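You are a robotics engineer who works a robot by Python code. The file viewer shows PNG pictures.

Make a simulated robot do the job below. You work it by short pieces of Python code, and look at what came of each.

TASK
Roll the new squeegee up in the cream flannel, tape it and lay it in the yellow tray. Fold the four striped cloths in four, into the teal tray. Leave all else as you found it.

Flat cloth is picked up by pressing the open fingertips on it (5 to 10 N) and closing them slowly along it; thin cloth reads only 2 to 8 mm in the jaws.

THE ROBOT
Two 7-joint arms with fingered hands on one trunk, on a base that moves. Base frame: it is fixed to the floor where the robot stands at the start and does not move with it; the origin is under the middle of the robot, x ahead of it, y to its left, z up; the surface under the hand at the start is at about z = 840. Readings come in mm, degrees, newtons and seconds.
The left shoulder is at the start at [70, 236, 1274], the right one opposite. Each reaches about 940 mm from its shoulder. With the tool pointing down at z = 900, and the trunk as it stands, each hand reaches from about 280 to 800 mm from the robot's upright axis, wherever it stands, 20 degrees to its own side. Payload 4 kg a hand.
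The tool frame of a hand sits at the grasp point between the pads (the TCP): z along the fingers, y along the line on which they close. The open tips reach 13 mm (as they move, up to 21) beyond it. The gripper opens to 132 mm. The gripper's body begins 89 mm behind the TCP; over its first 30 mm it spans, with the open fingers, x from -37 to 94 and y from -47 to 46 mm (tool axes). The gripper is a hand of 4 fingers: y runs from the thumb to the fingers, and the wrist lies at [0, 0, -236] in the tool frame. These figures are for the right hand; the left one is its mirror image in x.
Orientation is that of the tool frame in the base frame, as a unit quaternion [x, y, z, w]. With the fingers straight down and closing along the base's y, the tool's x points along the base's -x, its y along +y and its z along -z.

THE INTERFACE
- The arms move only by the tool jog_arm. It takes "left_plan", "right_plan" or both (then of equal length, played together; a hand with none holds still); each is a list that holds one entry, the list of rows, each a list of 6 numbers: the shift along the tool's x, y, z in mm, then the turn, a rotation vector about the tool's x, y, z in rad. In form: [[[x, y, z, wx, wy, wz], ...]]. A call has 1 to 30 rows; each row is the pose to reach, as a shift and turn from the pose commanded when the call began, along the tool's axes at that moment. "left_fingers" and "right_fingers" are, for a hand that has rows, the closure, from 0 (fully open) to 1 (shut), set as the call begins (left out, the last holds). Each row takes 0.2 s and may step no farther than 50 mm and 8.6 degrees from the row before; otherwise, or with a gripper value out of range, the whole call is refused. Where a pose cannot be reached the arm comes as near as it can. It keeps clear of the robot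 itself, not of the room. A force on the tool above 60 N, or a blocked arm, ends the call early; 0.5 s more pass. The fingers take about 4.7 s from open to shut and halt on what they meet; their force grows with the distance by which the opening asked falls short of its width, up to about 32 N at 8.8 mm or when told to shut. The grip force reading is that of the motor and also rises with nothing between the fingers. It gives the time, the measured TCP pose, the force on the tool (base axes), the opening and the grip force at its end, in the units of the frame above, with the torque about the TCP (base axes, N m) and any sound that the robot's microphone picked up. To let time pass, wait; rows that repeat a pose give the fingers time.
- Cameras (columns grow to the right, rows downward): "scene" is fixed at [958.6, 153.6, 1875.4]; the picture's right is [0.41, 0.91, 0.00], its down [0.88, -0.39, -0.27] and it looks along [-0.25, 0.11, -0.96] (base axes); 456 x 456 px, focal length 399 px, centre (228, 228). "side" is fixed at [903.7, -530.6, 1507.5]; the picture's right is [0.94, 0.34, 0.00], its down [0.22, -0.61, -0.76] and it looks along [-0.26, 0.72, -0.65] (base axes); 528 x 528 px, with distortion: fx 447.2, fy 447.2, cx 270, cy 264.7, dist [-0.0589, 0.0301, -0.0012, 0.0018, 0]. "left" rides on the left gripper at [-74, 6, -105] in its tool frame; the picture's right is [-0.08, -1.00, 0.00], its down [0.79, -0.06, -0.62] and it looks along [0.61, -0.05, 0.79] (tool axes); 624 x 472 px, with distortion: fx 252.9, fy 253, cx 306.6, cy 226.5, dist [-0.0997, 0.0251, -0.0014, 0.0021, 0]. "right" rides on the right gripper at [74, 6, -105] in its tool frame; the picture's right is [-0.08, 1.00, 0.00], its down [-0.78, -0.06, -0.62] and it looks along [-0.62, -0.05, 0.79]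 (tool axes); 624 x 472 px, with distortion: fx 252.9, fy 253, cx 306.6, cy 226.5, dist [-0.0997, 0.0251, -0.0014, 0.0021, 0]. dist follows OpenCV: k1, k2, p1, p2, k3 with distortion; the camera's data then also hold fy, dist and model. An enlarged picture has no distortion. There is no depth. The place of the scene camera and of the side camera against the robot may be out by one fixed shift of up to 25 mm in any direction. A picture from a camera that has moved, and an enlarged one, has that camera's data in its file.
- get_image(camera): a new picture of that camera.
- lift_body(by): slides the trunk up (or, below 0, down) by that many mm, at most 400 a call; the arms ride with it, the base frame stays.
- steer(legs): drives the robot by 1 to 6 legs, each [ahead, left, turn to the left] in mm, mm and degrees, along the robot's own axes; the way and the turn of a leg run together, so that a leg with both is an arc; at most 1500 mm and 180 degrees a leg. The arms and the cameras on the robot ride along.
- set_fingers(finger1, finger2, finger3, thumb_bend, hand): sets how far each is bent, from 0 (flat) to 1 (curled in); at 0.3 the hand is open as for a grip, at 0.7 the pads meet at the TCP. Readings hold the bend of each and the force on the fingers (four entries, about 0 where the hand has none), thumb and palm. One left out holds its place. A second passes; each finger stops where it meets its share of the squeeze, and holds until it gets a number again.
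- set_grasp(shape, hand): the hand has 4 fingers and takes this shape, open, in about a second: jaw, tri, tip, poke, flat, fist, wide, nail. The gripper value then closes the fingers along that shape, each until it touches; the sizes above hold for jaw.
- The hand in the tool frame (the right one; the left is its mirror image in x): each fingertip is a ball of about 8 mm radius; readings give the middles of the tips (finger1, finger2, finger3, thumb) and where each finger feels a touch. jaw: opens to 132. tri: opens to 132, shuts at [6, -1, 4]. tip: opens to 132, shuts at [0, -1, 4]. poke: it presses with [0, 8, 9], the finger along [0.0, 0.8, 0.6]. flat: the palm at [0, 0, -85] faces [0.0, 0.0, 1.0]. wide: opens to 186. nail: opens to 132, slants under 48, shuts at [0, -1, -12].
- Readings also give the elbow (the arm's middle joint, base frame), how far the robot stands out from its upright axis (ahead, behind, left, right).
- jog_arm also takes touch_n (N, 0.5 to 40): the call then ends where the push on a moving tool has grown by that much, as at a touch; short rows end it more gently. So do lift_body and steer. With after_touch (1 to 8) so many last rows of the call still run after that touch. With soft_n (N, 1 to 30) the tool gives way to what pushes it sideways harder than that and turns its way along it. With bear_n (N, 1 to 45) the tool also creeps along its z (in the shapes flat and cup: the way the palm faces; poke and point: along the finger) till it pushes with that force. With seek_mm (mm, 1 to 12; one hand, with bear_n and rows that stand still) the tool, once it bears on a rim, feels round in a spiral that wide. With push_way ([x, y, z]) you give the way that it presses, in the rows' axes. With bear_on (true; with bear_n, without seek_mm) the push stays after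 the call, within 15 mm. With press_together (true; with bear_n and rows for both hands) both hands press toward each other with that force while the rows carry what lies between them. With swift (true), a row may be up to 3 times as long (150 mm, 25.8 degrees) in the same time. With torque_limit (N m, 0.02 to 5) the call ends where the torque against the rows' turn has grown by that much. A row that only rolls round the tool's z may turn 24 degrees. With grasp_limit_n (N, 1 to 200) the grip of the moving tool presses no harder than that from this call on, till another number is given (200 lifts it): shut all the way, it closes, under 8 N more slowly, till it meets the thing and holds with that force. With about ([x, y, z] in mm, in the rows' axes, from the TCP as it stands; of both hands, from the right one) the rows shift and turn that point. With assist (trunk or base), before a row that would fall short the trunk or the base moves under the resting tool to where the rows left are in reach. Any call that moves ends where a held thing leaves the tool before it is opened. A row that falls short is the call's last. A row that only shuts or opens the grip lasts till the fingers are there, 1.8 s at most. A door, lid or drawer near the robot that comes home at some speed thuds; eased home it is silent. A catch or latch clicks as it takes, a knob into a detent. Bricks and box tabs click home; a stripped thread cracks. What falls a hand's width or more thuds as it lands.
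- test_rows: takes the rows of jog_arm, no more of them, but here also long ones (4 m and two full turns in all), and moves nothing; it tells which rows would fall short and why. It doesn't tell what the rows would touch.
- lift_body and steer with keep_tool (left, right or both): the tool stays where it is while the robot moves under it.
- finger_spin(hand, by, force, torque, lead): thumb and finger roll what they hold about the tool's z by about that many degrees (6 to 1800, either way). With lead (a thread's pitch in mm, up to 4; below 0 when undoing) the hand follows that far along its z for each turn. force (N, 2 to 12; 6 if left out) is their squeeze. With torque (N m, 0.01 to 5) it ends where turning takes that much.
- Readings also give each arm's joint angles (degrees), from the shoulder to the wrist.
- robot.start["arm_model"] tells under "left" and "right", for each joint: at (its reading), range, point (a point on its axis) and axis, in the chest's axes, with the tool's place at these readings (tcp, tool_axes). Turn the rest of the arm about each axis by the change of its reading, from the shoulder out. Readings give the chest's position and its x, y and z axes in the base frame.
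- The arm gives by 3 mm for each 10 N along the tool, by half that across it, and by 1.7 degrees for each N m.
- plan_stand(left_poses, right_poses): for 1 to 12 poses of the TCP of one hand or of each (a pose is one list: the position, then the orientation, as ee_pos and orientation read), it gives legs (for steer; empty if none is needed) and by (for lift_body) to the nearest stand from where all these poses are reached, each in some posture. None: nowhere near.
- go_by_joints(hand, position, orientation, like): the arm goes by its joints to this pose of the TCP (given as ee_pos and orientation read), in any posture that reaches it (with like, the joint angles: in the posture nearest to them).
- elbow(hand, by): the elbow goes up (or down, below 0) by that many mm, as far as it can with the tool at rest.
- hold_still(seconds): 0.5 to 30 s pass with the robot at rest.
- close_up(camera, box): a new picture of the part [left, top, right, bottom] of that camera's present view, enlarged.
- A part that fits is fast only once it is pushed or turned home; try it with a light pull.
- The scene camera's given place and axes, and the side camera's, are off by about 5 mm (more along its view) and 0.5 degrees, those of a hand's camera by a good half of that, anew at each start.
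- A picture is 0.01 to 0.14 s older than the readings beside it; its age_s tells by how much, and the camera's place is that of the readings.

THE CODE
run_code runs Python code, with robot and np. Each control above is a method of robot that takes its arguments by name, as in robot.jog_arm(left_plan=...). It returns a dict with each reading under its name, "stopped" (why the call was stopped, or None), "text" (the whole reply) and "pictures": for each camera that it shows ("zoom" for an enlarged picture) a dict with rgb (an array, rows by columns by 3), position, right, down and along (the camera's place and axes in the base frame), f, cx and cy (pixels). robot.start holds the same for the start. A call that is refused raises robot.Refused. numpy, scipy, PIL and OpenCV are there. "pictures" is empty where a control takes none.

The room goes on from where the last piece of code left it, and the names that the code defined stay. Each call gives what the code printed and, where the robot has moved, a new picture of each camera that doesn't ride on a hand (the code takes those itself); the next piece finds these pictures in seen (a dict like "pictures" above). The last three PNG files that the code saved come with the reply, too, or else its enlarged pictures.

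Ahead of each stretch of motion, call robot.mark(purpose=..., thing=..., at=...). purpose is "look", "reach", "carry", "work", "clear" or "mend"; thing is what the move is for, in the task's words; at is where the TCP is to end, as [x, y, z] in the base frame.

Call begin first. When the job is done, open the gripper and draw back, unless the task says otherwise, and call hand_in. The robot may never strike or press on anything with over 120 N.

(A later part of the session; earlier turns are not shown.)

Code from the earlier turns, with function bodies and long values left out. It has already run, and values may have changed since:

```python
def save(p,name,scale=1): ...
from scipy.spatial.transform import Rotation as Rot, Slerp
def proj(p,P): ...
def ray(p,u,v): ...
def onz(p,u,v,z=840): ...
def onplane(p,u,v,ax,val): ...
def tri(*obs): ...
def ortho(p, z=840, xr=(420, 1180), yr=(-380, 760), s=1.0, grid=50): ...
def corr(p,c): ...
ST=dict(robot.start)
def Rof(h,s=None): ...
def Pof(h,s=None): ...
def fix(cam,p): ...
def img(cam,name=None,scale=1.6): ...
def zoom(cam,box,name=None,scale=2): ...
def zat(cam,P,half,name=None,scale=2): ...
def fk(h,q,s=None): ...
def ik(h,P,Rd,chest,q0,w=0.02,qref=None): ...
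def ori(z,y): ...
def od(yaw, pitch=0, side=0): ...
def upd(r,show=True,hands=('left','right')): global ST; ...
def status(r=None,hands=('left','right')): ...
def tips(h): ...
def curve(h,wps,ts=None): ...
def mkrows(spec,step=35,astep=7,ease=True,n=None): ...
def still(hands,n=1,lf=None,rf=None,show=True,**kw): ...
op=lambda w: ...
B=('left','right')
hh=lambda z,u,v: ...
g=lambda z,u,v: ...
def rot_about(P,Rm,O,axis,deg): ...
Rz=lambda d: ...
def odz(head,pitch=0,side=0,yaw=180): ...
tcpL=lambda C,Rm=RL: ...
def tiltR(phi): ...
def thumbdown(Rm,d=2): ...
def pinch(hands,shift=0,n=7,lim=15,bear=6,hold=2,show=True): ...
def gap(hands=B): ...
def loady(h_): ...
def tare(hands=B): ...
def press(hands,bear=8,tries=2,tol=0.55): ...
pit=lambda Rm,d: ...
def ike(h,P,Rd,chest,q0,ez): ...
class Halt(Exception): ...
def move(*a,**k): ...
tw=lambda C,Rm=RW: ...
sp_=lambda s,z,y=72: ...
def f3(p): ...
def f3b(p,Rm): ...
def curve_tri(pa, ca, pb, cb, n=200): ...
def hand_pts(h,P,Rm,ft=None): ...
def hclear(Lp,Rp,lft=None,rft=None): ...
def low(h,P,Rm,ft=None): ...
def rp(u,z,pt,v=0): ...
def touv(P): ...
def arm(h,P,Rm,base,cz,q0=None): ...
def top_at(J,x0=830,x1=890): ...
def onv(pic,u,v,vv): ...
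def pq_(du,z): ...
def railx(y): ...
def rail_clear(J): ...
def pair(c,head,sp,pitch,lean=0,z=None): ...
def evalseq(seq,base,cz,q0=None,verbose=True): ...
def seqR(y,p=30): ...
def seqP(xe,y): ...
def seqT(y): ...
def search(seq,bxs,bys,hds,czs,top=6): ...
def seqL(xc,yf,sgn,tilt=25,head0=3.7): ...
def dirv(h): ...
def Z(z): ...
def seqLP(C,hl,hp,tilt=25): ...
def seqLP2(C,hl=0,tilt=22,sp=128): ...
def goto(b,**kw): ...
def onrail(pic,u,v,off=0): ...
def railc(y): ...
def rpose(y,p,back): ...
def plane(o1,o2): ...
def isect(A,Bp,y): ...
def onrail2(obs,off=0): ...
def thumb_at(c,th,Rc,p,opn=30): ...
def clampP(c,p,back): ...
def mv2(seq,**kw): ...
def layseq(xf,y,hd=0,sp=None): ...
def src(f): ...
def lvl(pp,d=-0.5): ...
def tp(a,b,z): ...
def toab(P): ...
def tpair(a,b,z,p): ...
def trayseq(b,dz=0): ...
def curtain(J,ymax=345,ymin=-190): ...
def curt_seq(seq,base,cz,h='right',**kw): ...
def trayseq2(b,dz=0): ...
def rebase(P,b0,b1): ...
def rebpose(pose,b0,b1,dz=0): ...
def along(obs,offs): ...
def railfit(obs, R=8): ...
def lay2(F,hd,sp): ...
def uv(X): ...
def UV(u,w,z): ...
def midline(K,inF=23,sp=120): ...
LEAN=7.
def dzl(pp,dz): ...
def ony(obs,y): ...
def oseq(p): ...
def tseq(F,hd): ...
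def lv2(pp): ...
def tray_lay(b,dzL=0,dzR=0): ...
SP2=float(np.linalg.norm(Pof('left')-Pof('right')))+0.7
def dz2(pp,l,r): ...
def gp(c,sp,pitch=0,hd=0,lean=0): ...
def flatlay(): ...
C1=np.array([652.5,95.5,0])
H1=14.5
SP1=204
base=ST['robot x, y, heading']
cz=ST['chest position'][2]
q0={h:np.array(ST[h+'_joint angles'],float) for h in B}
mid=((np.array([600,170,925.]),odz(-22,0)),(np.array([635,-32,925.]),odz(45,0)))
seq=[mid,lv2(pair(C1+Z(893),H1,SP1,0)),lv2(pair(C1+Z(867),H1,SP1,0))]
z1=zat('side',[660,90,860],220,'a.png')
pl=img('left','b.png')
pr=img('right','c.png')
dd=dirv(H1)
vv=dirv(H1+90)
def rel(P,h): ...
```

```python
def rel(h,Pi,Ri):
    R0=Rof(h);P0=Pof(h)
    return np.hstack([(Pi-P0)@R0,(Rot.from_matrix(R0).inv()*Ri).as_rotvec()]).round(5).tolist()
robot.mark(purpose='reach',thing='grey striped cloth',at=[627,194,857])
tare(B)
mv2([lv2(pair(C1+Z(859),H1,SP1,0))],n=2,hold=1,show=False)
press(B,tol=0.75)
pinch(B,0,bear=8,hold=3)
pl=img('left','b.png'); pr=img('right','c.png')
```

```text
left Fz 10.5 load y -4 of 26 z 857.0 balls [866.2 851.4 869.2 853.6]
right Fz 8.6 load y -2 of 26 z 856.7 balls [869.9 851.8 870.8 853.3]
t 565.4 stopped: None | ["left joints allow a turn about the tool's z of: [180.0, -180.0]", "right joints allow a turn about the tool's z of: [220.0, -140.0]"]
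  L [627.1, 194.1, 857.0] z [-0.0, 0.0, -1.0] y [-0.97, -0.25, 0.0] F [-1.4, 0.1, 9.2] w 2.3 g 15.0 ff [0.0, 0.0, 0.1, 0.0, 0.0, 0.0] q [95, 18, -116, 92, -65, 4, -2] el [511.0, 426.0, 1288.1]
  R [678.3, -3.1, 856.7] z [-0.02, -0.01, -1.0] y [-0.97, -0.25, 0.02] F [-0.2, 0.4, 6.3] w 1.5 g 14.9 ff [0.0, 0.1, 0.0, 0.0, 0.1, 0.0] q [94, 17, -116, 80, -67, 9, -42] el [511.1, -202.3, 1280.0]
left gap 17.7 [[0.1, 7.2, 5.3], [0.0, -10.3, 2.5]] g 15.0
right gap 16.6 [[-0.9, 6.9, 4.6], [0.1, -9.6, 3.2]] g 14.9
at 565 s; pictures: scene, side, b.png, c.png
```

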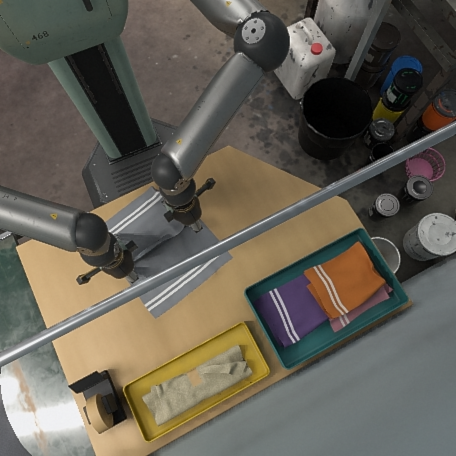

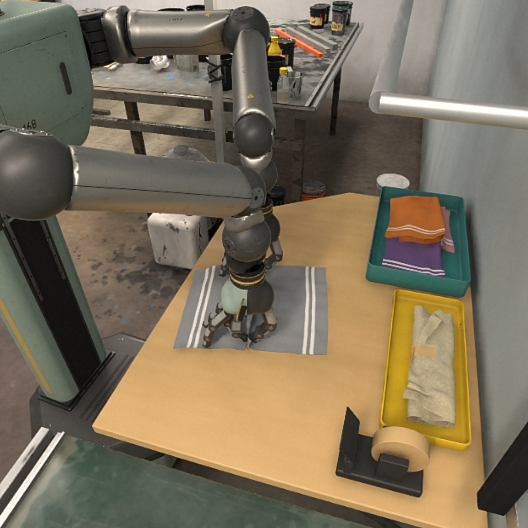

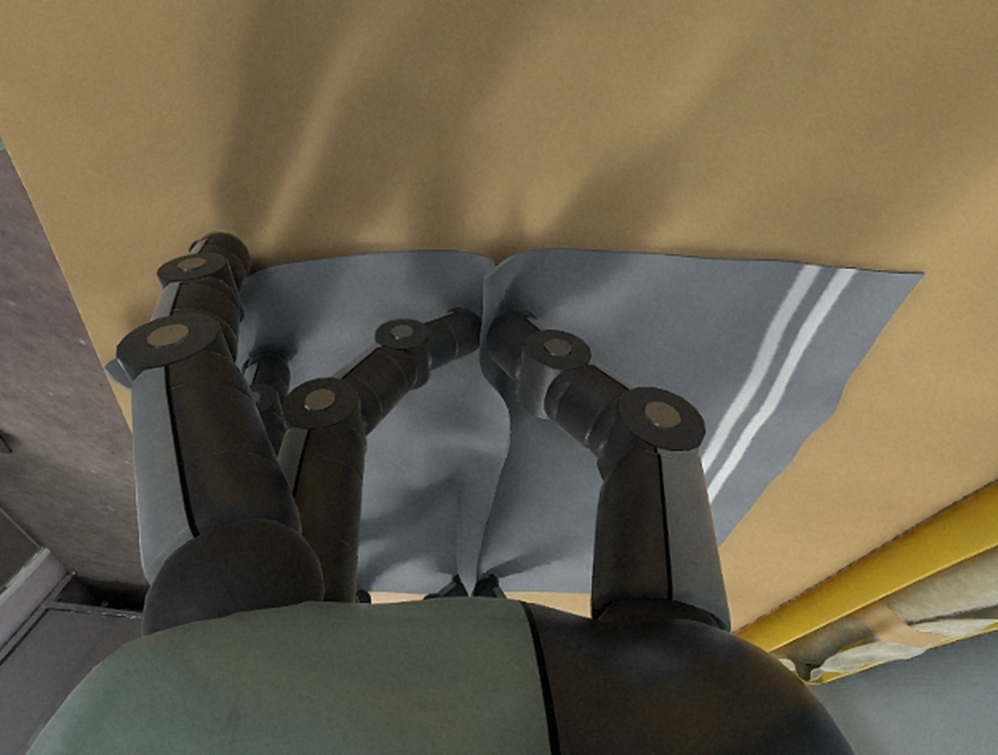

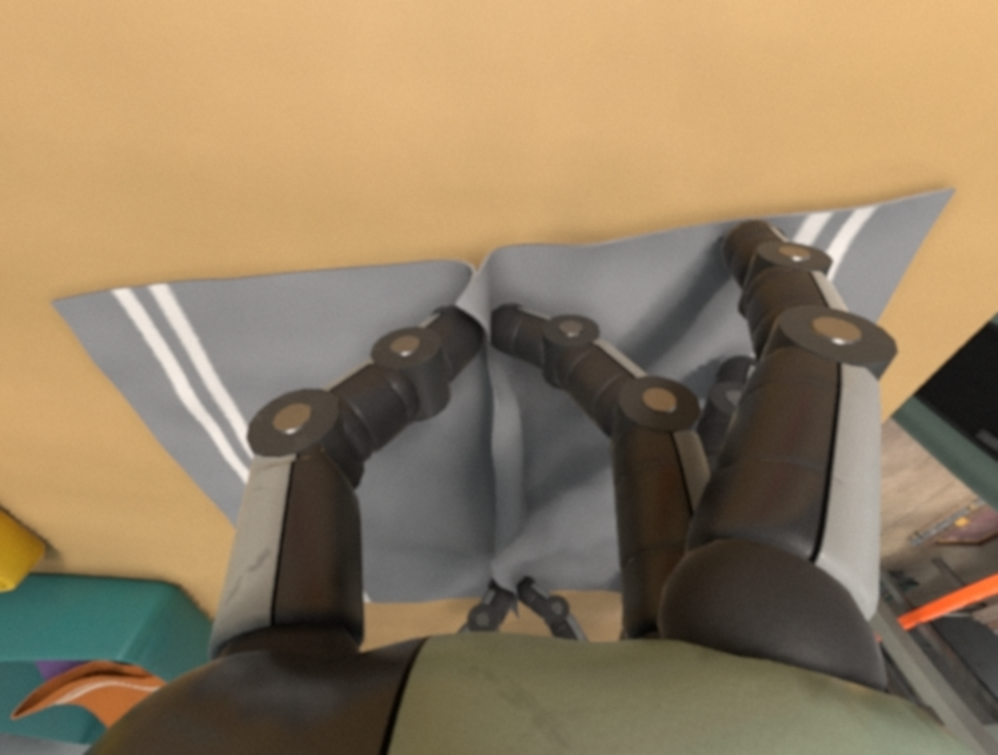

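```python
F=np.array([595,85,0.]); HD=-14; d=dirv(HD); v=dirv(HD+90); SP=SP1
L2=lay2(F,HD,SP)
robot.mark(purpose='work',thing='grey striped cloth',at=[float(x) for x in L2[0][0][0].round()])
seq=[pair(C1+Z(900),H1,SP,0),pair(C1+[6,0,975],H1-3,SP,6),pair(C1+[36,-14,1040],H1-12,SP,16),L2[0]]
print(evalseq(seq+L2[1:],base,cz,{h:np.array(ST[h+'_joint angles'],float) for h in B}))
mv2(seq,step=26)
z2=zat('side',[750,45,980],220,'a.png'); z1=zat('scene',[750,45,980],200,'b.png'); pl=img('left','c.png')
```

```text
0  l [99, 19, -114, 94, -68, 7, 0] e0/0 rail 229 el [507, 432, 1312] r [98, 19, -114, 83, -70, 10, -41] e0/0 rail 202 el [505, -211, 1304] arms 195
1  l [107, 20, -111, 100, -73, 8, 1] e0/0 rail 209 el [496, 440, 1360] r [105, 24, -110, 93, -73, 8, -34] e0/0 rail 184 el [489, -240, 1345] arms 198
2  l [114, 19, -110, 99, -72, 5, -8] e0/0 rail 194 el [484, 433, 1398] r [111, 30, -107, 101, -75, 2, -22] e0/0 rail 196 el [468, -268, 1376] arms 202
3  l [115, 15, -113, 86, -61, 4, -31] e0/0 rail 140 el [487, 410, 1405] r [114, 29, -107, 101, -78, -6, -6] e0/0 rail 193 el [463, -267, 1392] arms 203
4  l [108, 10, -117, 75, -56, 4, -36] e0/0 rail 133 el [505, 380, 1366] r [108, 28, -111, 93, -72, -9, -12] e0/0 rail 173 el [478, -258, 1358] arms 204
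5  l [108, 12, -117, 80, -56, 1, -34] e0/0 rail 151 el [505, 392, 1361] r [107, 28, -111, 96, -71, -11, -9] e0/0 rail 191 el [479, -261, 1351] arms 204
6  l [107, 15, -117, 89, -56, -4, -29] e0/0 rail 182 el [502, 414, 1360] r [106, 29, -112, 104, -72, -14, -3] e0/0 rail 224 el [478, -266, 1346] arms 204
7  l [105, 19, -119, 101, -55, -12, -24] e0/0 rail 242 el [501, 437, 1341] r [102, 28, -114, 113, -72, -20, 7] e0/0 rail 285 el [485, -262, 1322] arms 204
8  l [102, 21, -121, 107, -54, -16, -21] e0/0 rail 267 el [502, 446, 1325] r [98, 27, -115, 117, -72, -23, 13] e0/0 rail 322 el [491, -254, 1302] arms 203
9  l [101, 21, -121, 109, -55, -16, -19] e0/0 rail 271 el [502, 449, 1320] r [97, 26, -115, 119, -72, -23, 15] e0/0 rail 329 el [493, -251, 1295] arms 202
5.6
t 568.7 stopped: None | ["left joints allow a turn about the tool's z of: [160.0, -210.0]", "right joints allow a turn about the tool's z of: [170.0, -180.0]"]
  L [775.5, 145.0, 1071.3] z [0.42, -0.1, -0.9] y [-0.87, 0.21, -0.43] F [-0.6, 0.1, 0.7] w 1.7 g 15.4 ff [0.1, 0.1, 0.1, 0.0, 0.0, 0.1] q [117, 15, -114, 88, -60, 4, -29] el [484.9, 409.8, 1409.9]
  R [724.8, -54.6, 1072.0] z [0.42, -0.11, -0.9] y [-0.87, 0.22, -0.43] F [0.0, 0.4, 0.1] w 0.8 g 14.8 ff [0.1, 0.1, 0.0, 0.0, 0.0, 0.0] q [119, 28, -114, 104, -74, -3, -3] el [456.0, -264.2, 1414.0]
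at 570 s; pictures: scene, side, a.png, b.png, c.png
```

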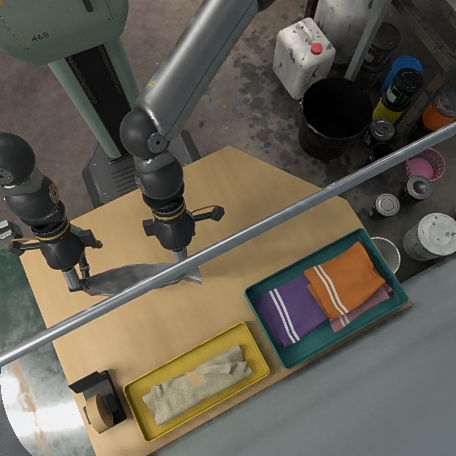

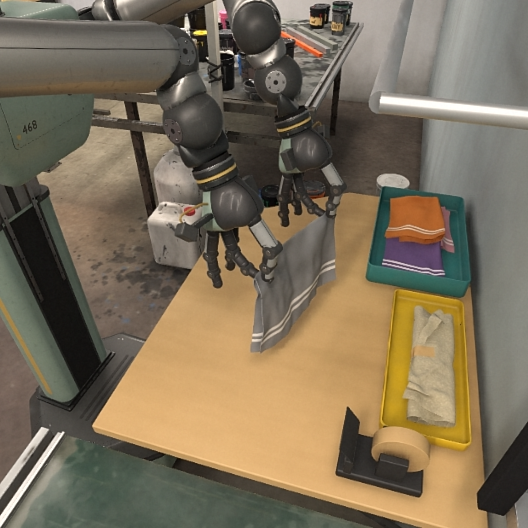

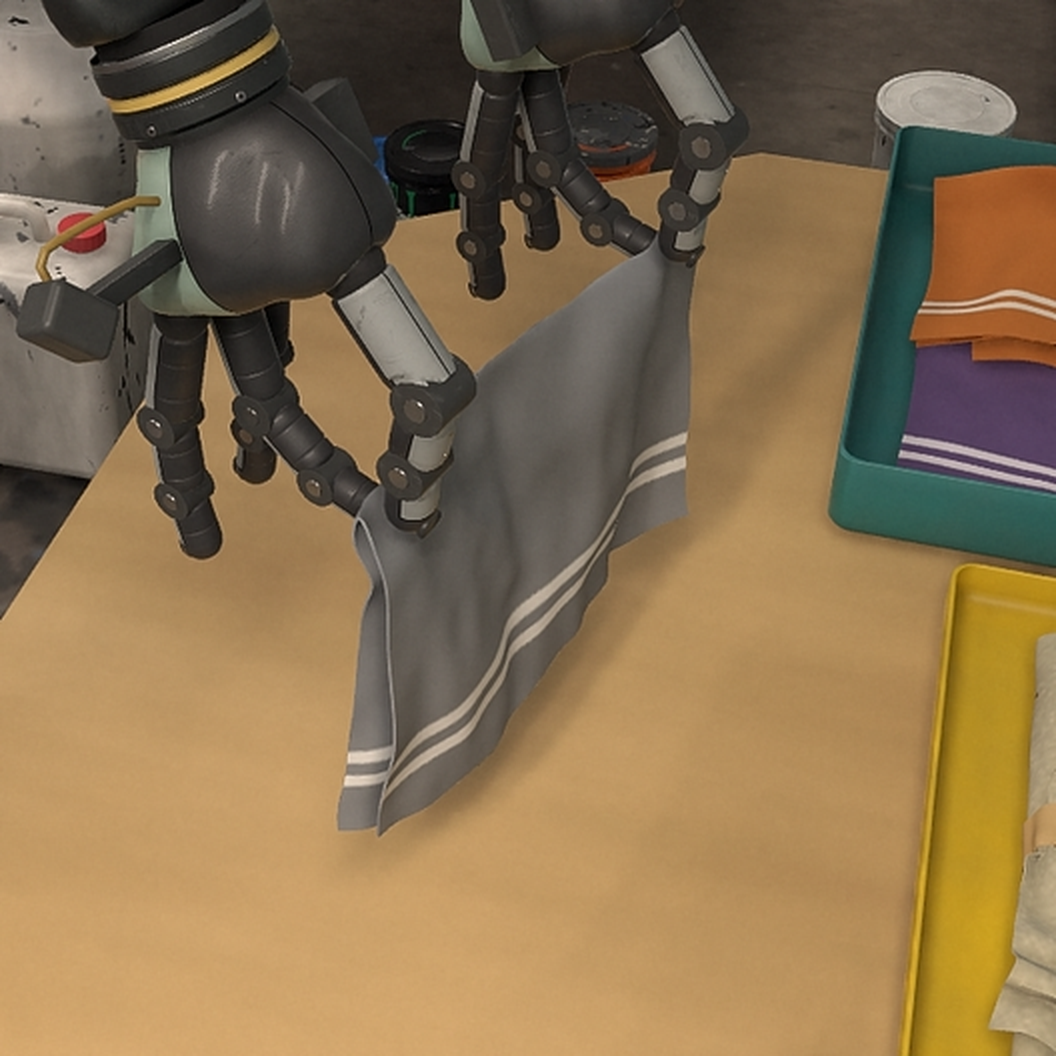

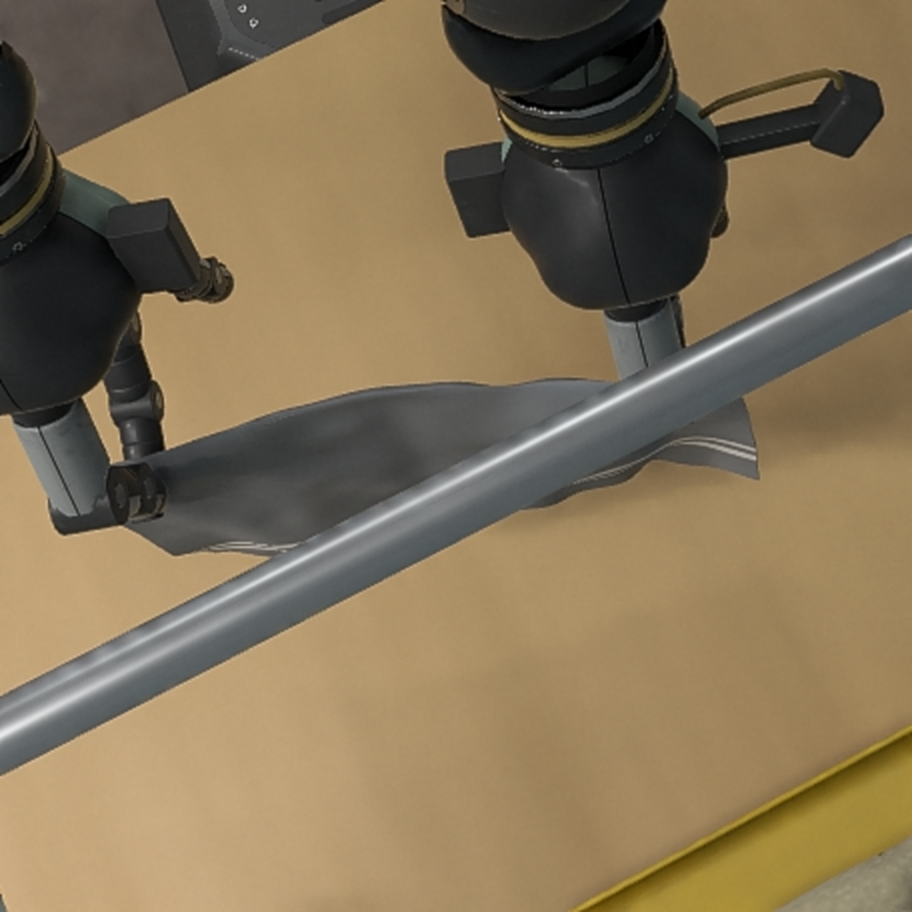

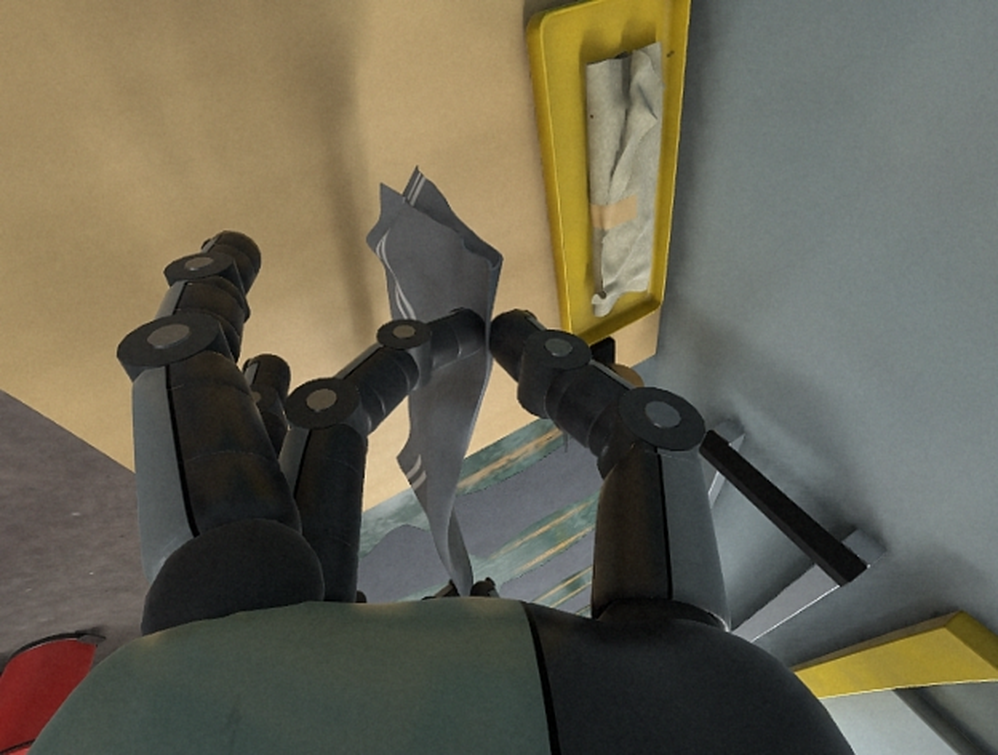

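```python
robot.mark(purpose='work',thing='grey striped cloth',at=[float(x) for x in L2[-1][0][0].round()])
mv2(L2[1:],step=24)
z2=zat('side',[690,65,860],200,'a.png'); z1=zat('scene',[690,65,860],200,'b.png'); pl=img('left','c.png')
```

```text
t 573.8 stopped: None | ["left joints allow a turn about the tool's z of: [160.0, -200.0]", "right joints allow a turn about the tool's z of: [160.0, -200.0]"]
  L [633.0, 181.0, 883.4] z [0.32, -0.08, -0.94] y [-0.92, 0.23, -0.33] F [-0.4, 0.0, 0.5] w 1.7 g 15.2 ff [0.1, 0.1, 0.0, 0.0, 0.1, 0.0] q [102, 22, -121, 111, -55, -17, -19] el [501.0, 450.9, 1321.1]
  R [585.0, -16.2, 883.6] z [0.32, -0.08, -0.95] y [-0.92, 0.23, -0.32] F [-0.1, 0.5, 0.1] w 0.8 g 15.0 ff [0.0, 0.0, 0.0, 0.0, 0.0, 0.0] q [101, 24, -120, 120, -68, -22, 18] el [497.0, -239.0, 1317.8]
at 574 s; pictures: scene, side, a.png, b.png, c.png
```

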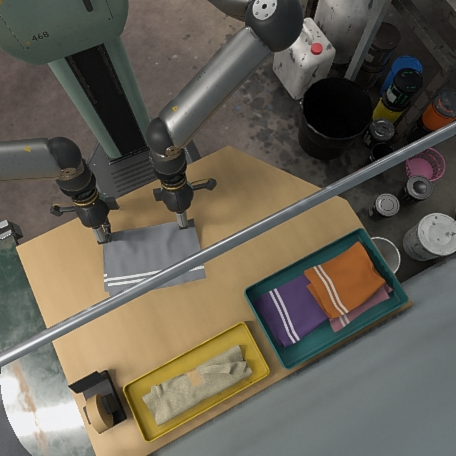

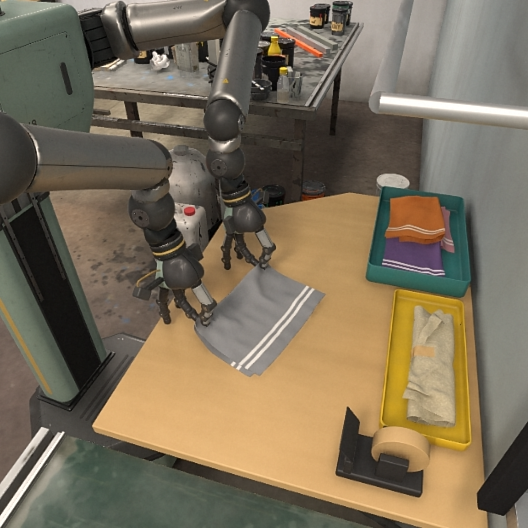

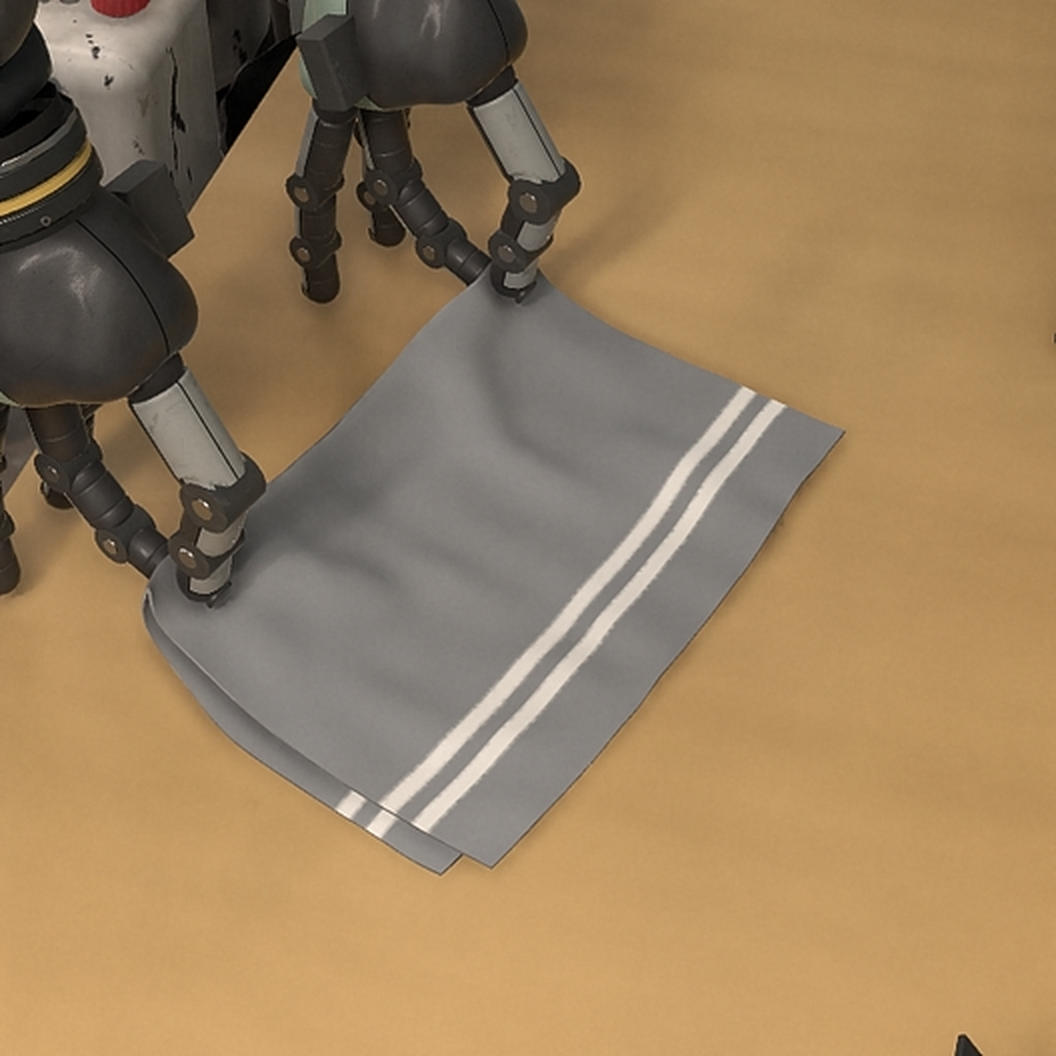

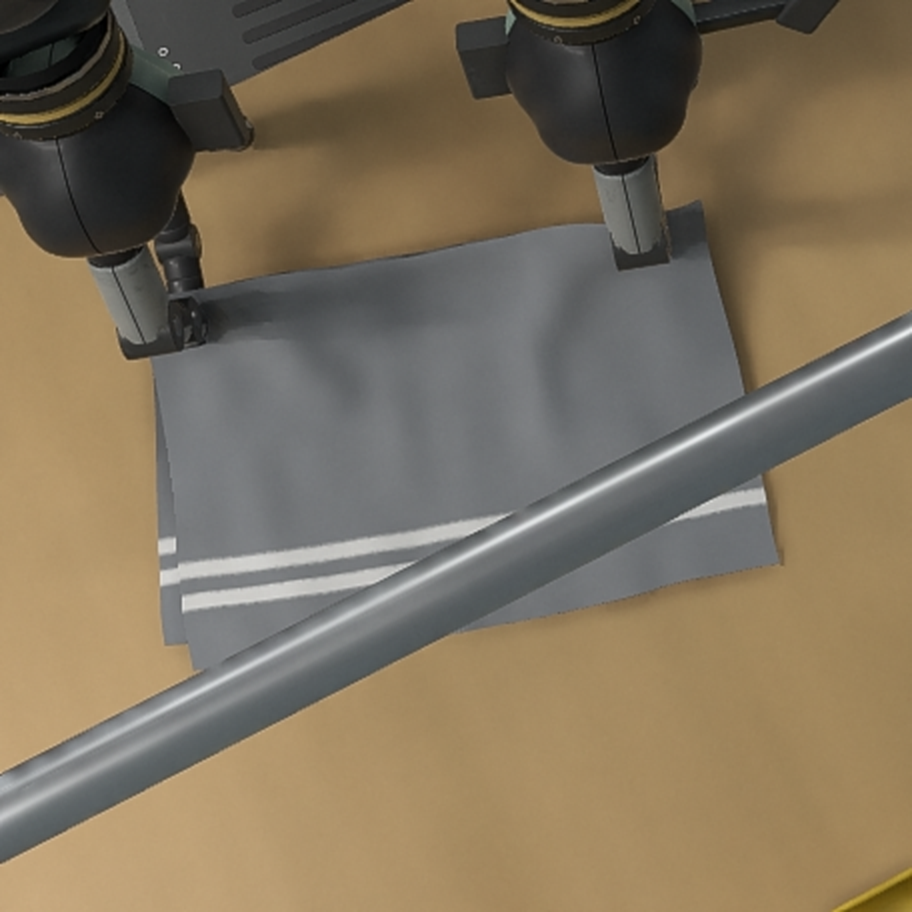

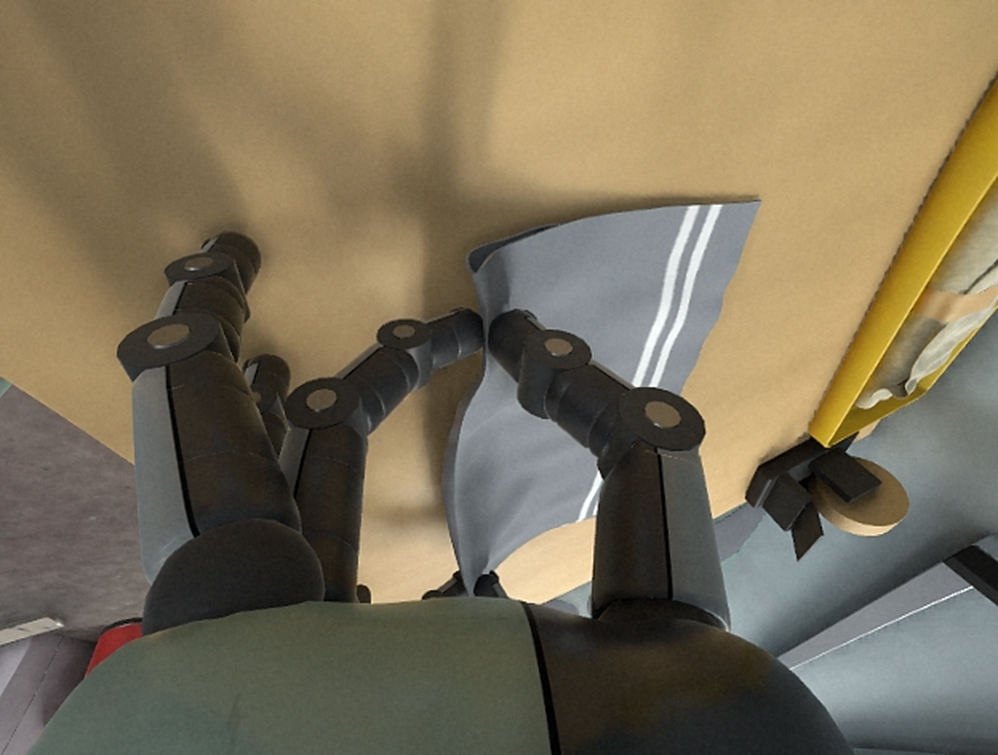

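```python
robot.mark(purpose='clear',thing='grey striped cloth',at=[float(x) for x in pair(F+8*d+Z(922),HD,SP,10)[0][0].round()])
mv2([pair(F+2*d+Z(888),HD,SP,18)],n=5,hold=1,lf=op(40),rf=op(40),show=False)
mv2([pair(F+2*d+Z(908),HD,SP,15),pair(F+10*d+Z(922),HD+4,SP,11)],step=18)
z2=zat('side',[680,65,850],200,'a.png'); z1=zat('scene',[680,65,850],200,'b.png'); pl=img('left','c.png')
```

```text
t 576.5 stopped: None | ["left joints allow a turn about the tool's z of: [170.0, -190.0]", "right joints allow a turn about the tool's z of: [170.0, -180.0]"]
  L [622.3, 183.2, 921.8] z [0.19, -0.03, -0.98] y [-0.97, 0.17, -0.19] F [-0.5, -0.1, 0.3] w 40.3 g 0.0 ff [0.0, 0.0, 0.1, 0.0, 0.0, 0.0] q [106, 21, -117, 108, -63, -4, -14] el [498.0, 443.9, 1346.1]
  R [587.0, -18.5, 922.2] z [0.19, -0.04, -0.98] y [-0.97, 0.17, -0.19] F [0.1, 0.4, 0.3] w 40.7 g 0.0 ff [0.0, 0.0, 0.0, 0.0, 0.1, 0.0] q [105, 28, -116, 118, -69, -8, 7] el [483.0, -264.1, 1339.8]
at 576 s; pictures: scene, side, a.png, b.png, c.png
```

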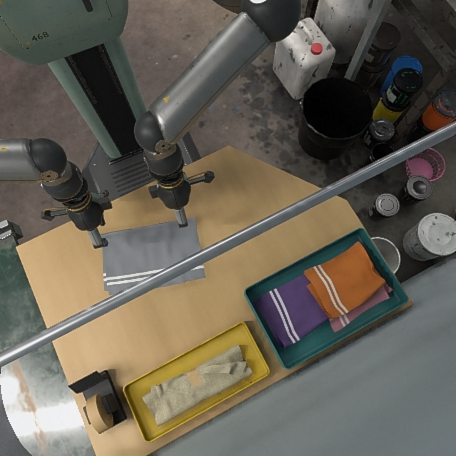

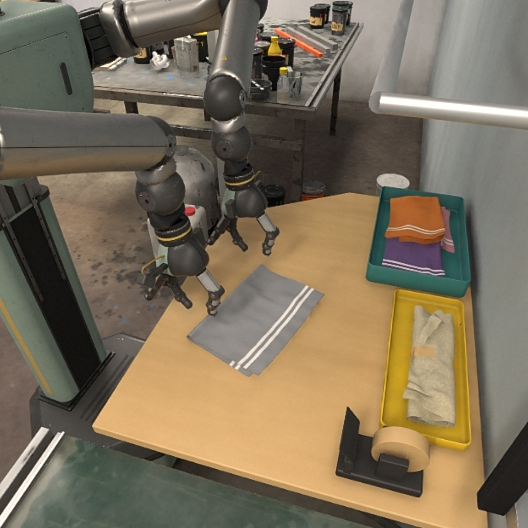

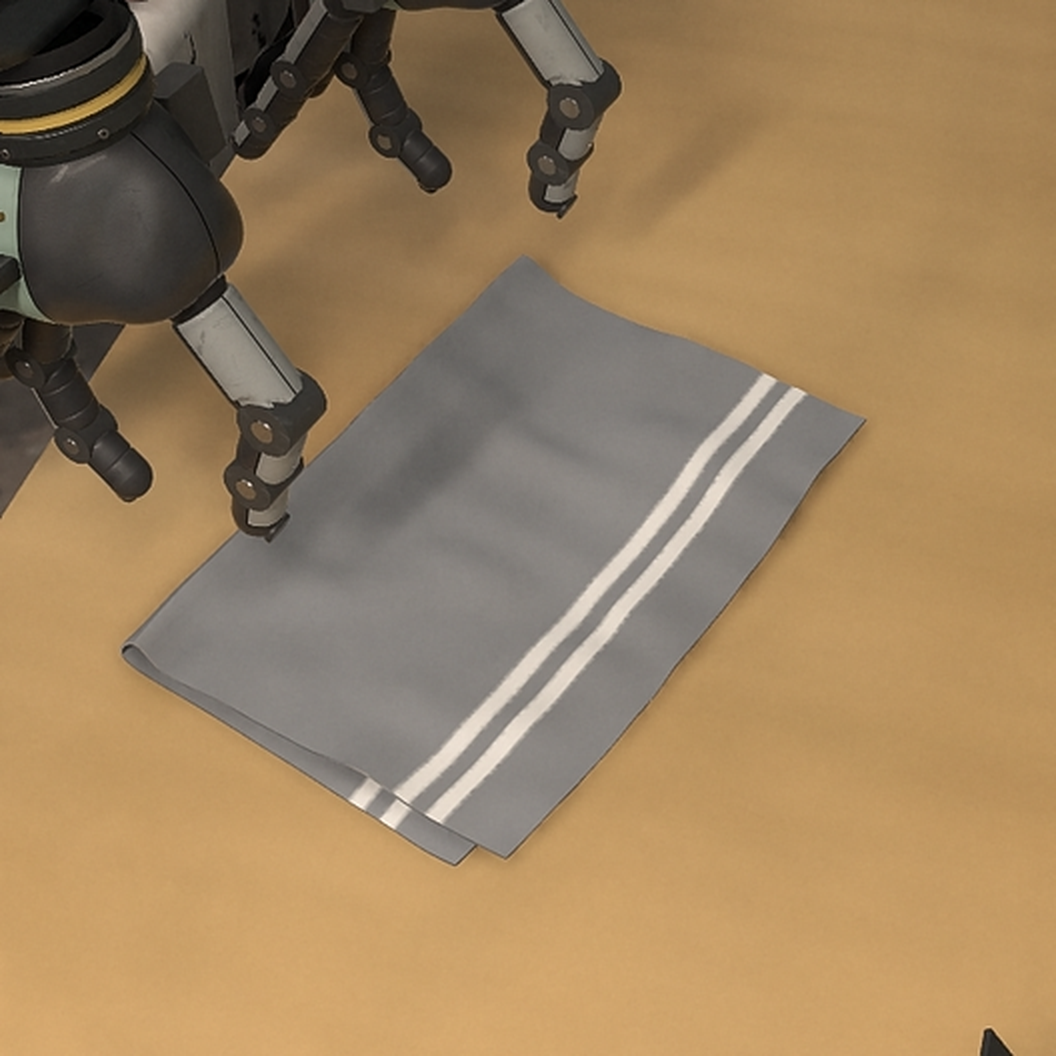

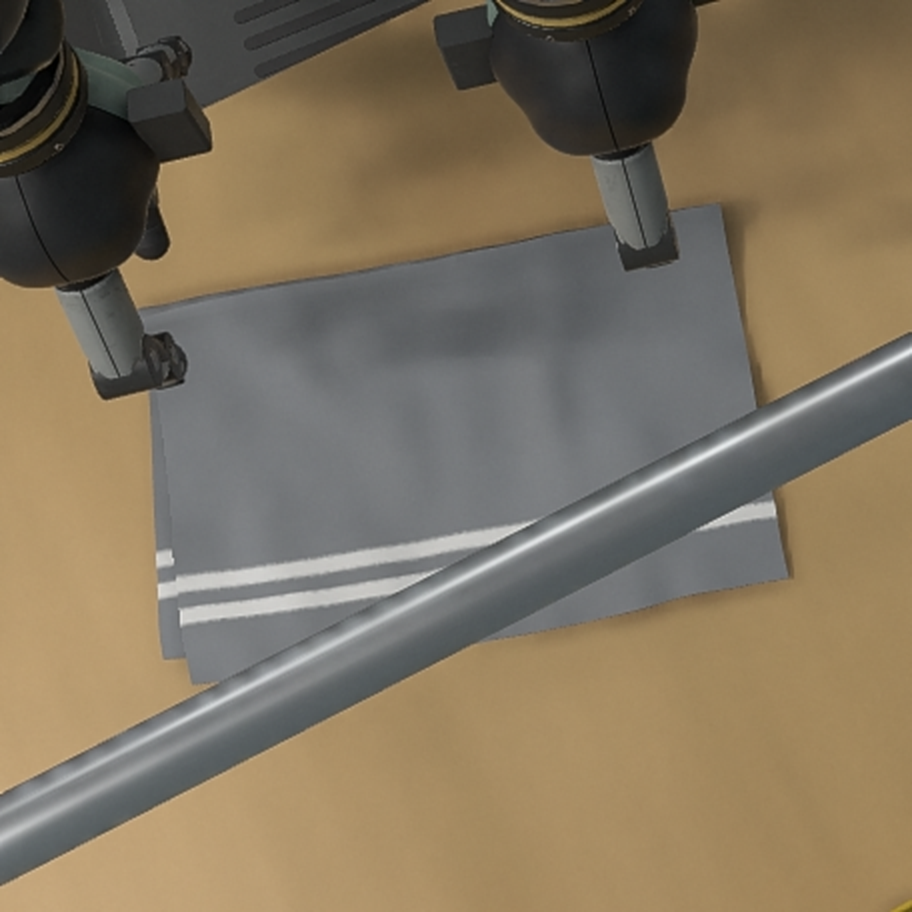

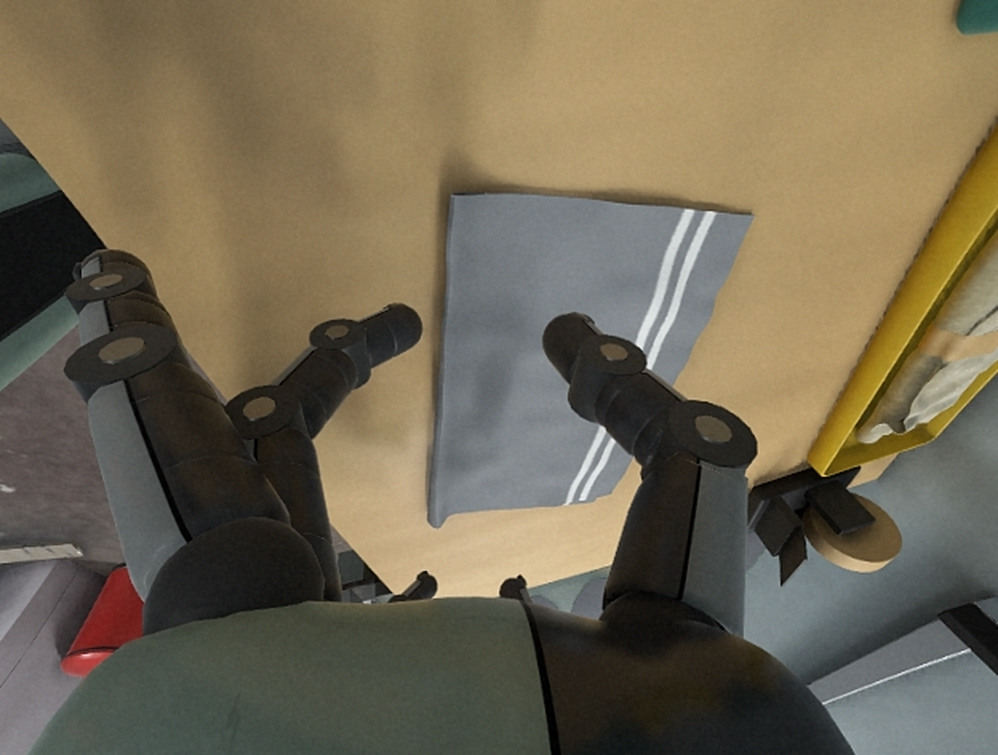

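```python
pr=img('right','c.png')
S={'foldL':((721,204),(526,256),846),'foldR':((141,310),(122,651),846),'topL':((790,577),(866,419),843),'topR':((193,684),(506,858),843),'lowR':((163,659),(456,865),841)}
K={}
for k,(a,b,z_) in S.items():
    A=onz(*hh(z1,*a),z_); Bq=onz(*hh(z2,*b),z_); K[k]=(A+Bq)/2; print(k,A.round(1),Bq.round(1))
print('left cam foldL',onz(*g(pl,454,195),846).round(1),'topL',onz(*g(pl,753,214),843).round(1))
K['lowL']=K['topL']+(K['lowR']-K['topR'])*[0.6,0.6,0]
print('corner offset R',np.linalg.norm((K['lowR']-K['topR'])[:2]).round(1))
PC,H2=midline(K,23,SP2); print(PC,H2,SP2)
seq=[pair(PC+Z(918),(H2+HD)/2,165,3,4),lv2(pair(PC+Z(893),H2,SP2,0,LEAN)),lv2(pair(PC+Z(867),H2,SP2,0,LEAN))]
print(evalseq(seq,base,cz,{h:np.array(ST[h+'_joint angles'],float) for h in B}))
```

```text
foldL [619.2 211.3 846. ] [620.  219.2 846. ]
foldR [559.6 -39.4 846. ] [559.8 -38.5 846. ]
topL [783.6 173.5 843. ] [783.7 172.9 843. ]
topR [722.1 -73.6 843. ] [722.4 -73.7 843. ]
lowR [706.5 -82.2 841. ] [707.  -80.6 841. ]
left cam foldL [624.1 205.2 846. ] topL [784.6 171.6 843. ]
corner offset R 17.3
len 162.5 top len 167.7 dir -14.8
[668.6  67.3   0. ] 75.21369078614636 117.36730476015987
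0  l [99, 14, -110, 95, -69, 3, 22] e0/0 rail 238 el [513, 404, 1316] r [106, 17, -128, 80, -55, 23, -55] e0/0 rail 184 el [501, -199, 1347] arms 185
1  l [92, 7, -105, 91, -73, -4, 69] e0/0 rail 267 el [520, 362, 1275] r [104, -5, -145, 60, -45, 45, -93] e0/0 rail 190 el [510, -77, 1330] arms 102
2  l [90, 7, -106, 89, -70, -6, 68] e0/0 rail 277 el [520, 359, 1260] r [101, -5, -145, 57, -45, 44, -94] e0/0 rail 210 el [513, -74, 1309] arms 102
2.0
at 576 s; pictures: c.png
```

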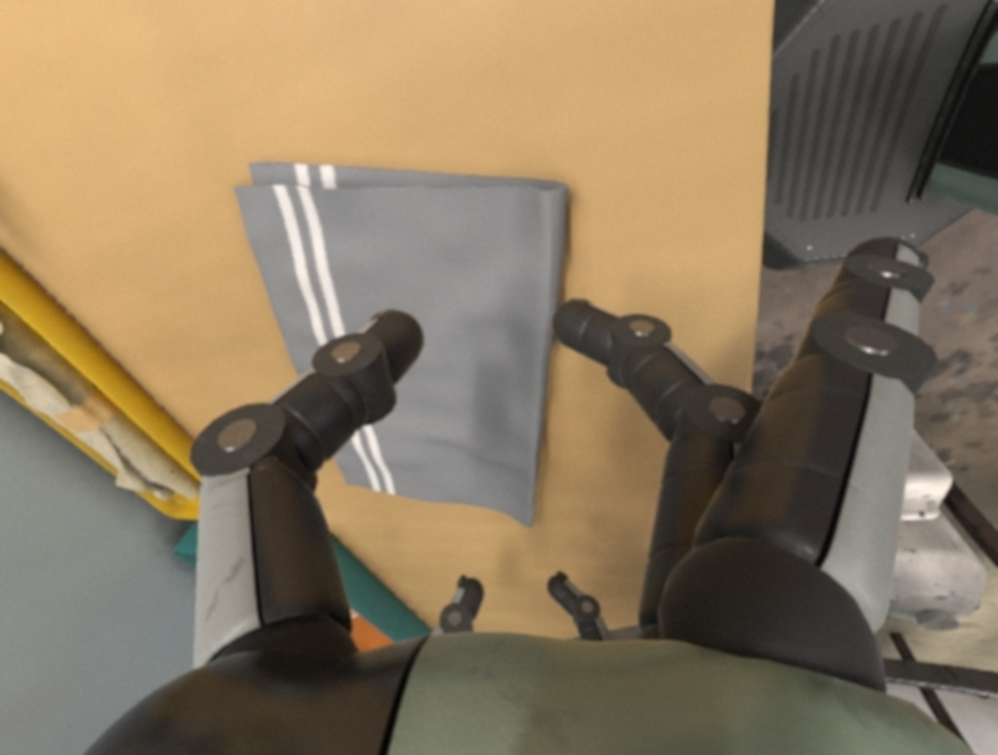

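```python
print(tri(hh(z1,721,204),hh(z2,526,256)), tri(hh(z1,721,204),g(pl,454,195)), tri(hh(z2,122,651),g(pr,566,186)))
K['foldL']=np.array([622,210.5,0.]); 
for k in K: K[k]=K[k]*[1,1,0]
PC,H2=midline(K,23,SP2); print(PC,H2,SP2)
seq=[pair(PC+Z(918),(H2+HD)/2,165,3,4),lv2(pair(PC+Z(893),H2,SP2,0,LEAN)),lv2(pair(PC+Z(867),H2,SP2,0,LEAN))]
r=mv2(seq+[lv2(pair(PC+Z(857),H2,SP2,0,LEAN))],step=22,test=True)
```

```text
(array([622.5, 211. , 853.6]), [0.8, 0.8]) (array([623.4, 210.1, 860.4]), [0.7, 0.7]) (array([561.2, -41.8, 849.5]), [0.8, 0.8])
len 160.7 top len 166.0 dir -14.1
[670.1  65.9   0. ] 75.92184143616302 117.36730476015987
rows 16 every row is in reach
left fingertips at the last pose, as now bent (base frame): [[565.0, -14.0, 867.0], [607.0, 53.0, 853.0], [610.0, -23.0, 872.0], [621.0, 108.0, 854.0]]
right fingertips at the last pose, as now bent (base frame): [[726.0, -53.0, 868.0], [719.0, 24.0, 852.0], [681.0, -42.0, 873.0], [734.0, 81.0, 853.0]]
at 576 s; pictures: scene, side
```

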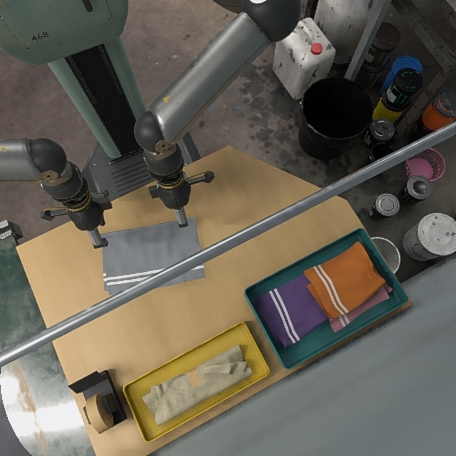

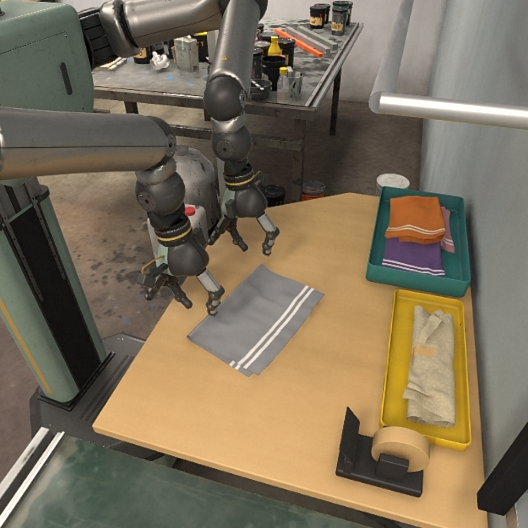

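```python
PC,H2=midline(K,21.5,SP2)
seq=[pair(PC+Z(918),(H2+HD)/2,165,3,4),lv2(pair(PC+Z(893),H2,SP2,0,LEAN)),lv2(pair(PC+Z(867),H2,SP2,0,LEAN))]
robot.mark(purpose='reach',thing='grey striped cloth',at=[float(x) for x in pair(PC+Z(859),H2,SP2,0,LEAN)[0][0].round()])
mv2(seq,step=22,lf=op(36),rf=op(36))
z2=zat('side',[680,65,850],200,'a.png'); pl=img('left','b.png'); pr=img('right','c.png')
```

```text
len 160.7 top len 166.0 dir -14.1
t 580.7 stopped: None | ["left joints allow a turn about the tool's z of: [260.0, -110.0]", "right joints allow a turn about the tool's z of: [300.0, -80.0]"]
  L [611.8, 80.1, 867.1] z [0.12, -0.04, -0.99] y [-0.25, -0.97, 0.01] F [-0.3, 0.2, 0.6] w 36.1 g 0.1 ff [0.0, 0.0, 0.0, 0.0, 0.1, 0.0] q [90, 7, -106, 91, -71, -7, 70] el [520.9, 358.0, 1260.8]
  R [725.7, 52.1, 866.0] z [-0.12, 0.01, -0.99] y [-0.24, -0.97, 0.01] F [-0.1, 0.4, 0.3] w 37.2 g 0.1 ff [0.0, 0.0, 0.0, 0.0, 0.0, 0.0] q [96, -2, -130, 53, -62, 35, -108] el [517.8, -90.0, 1284.9]
at 581 s; pictures: scene, side, a.png, b.png, c.png
```

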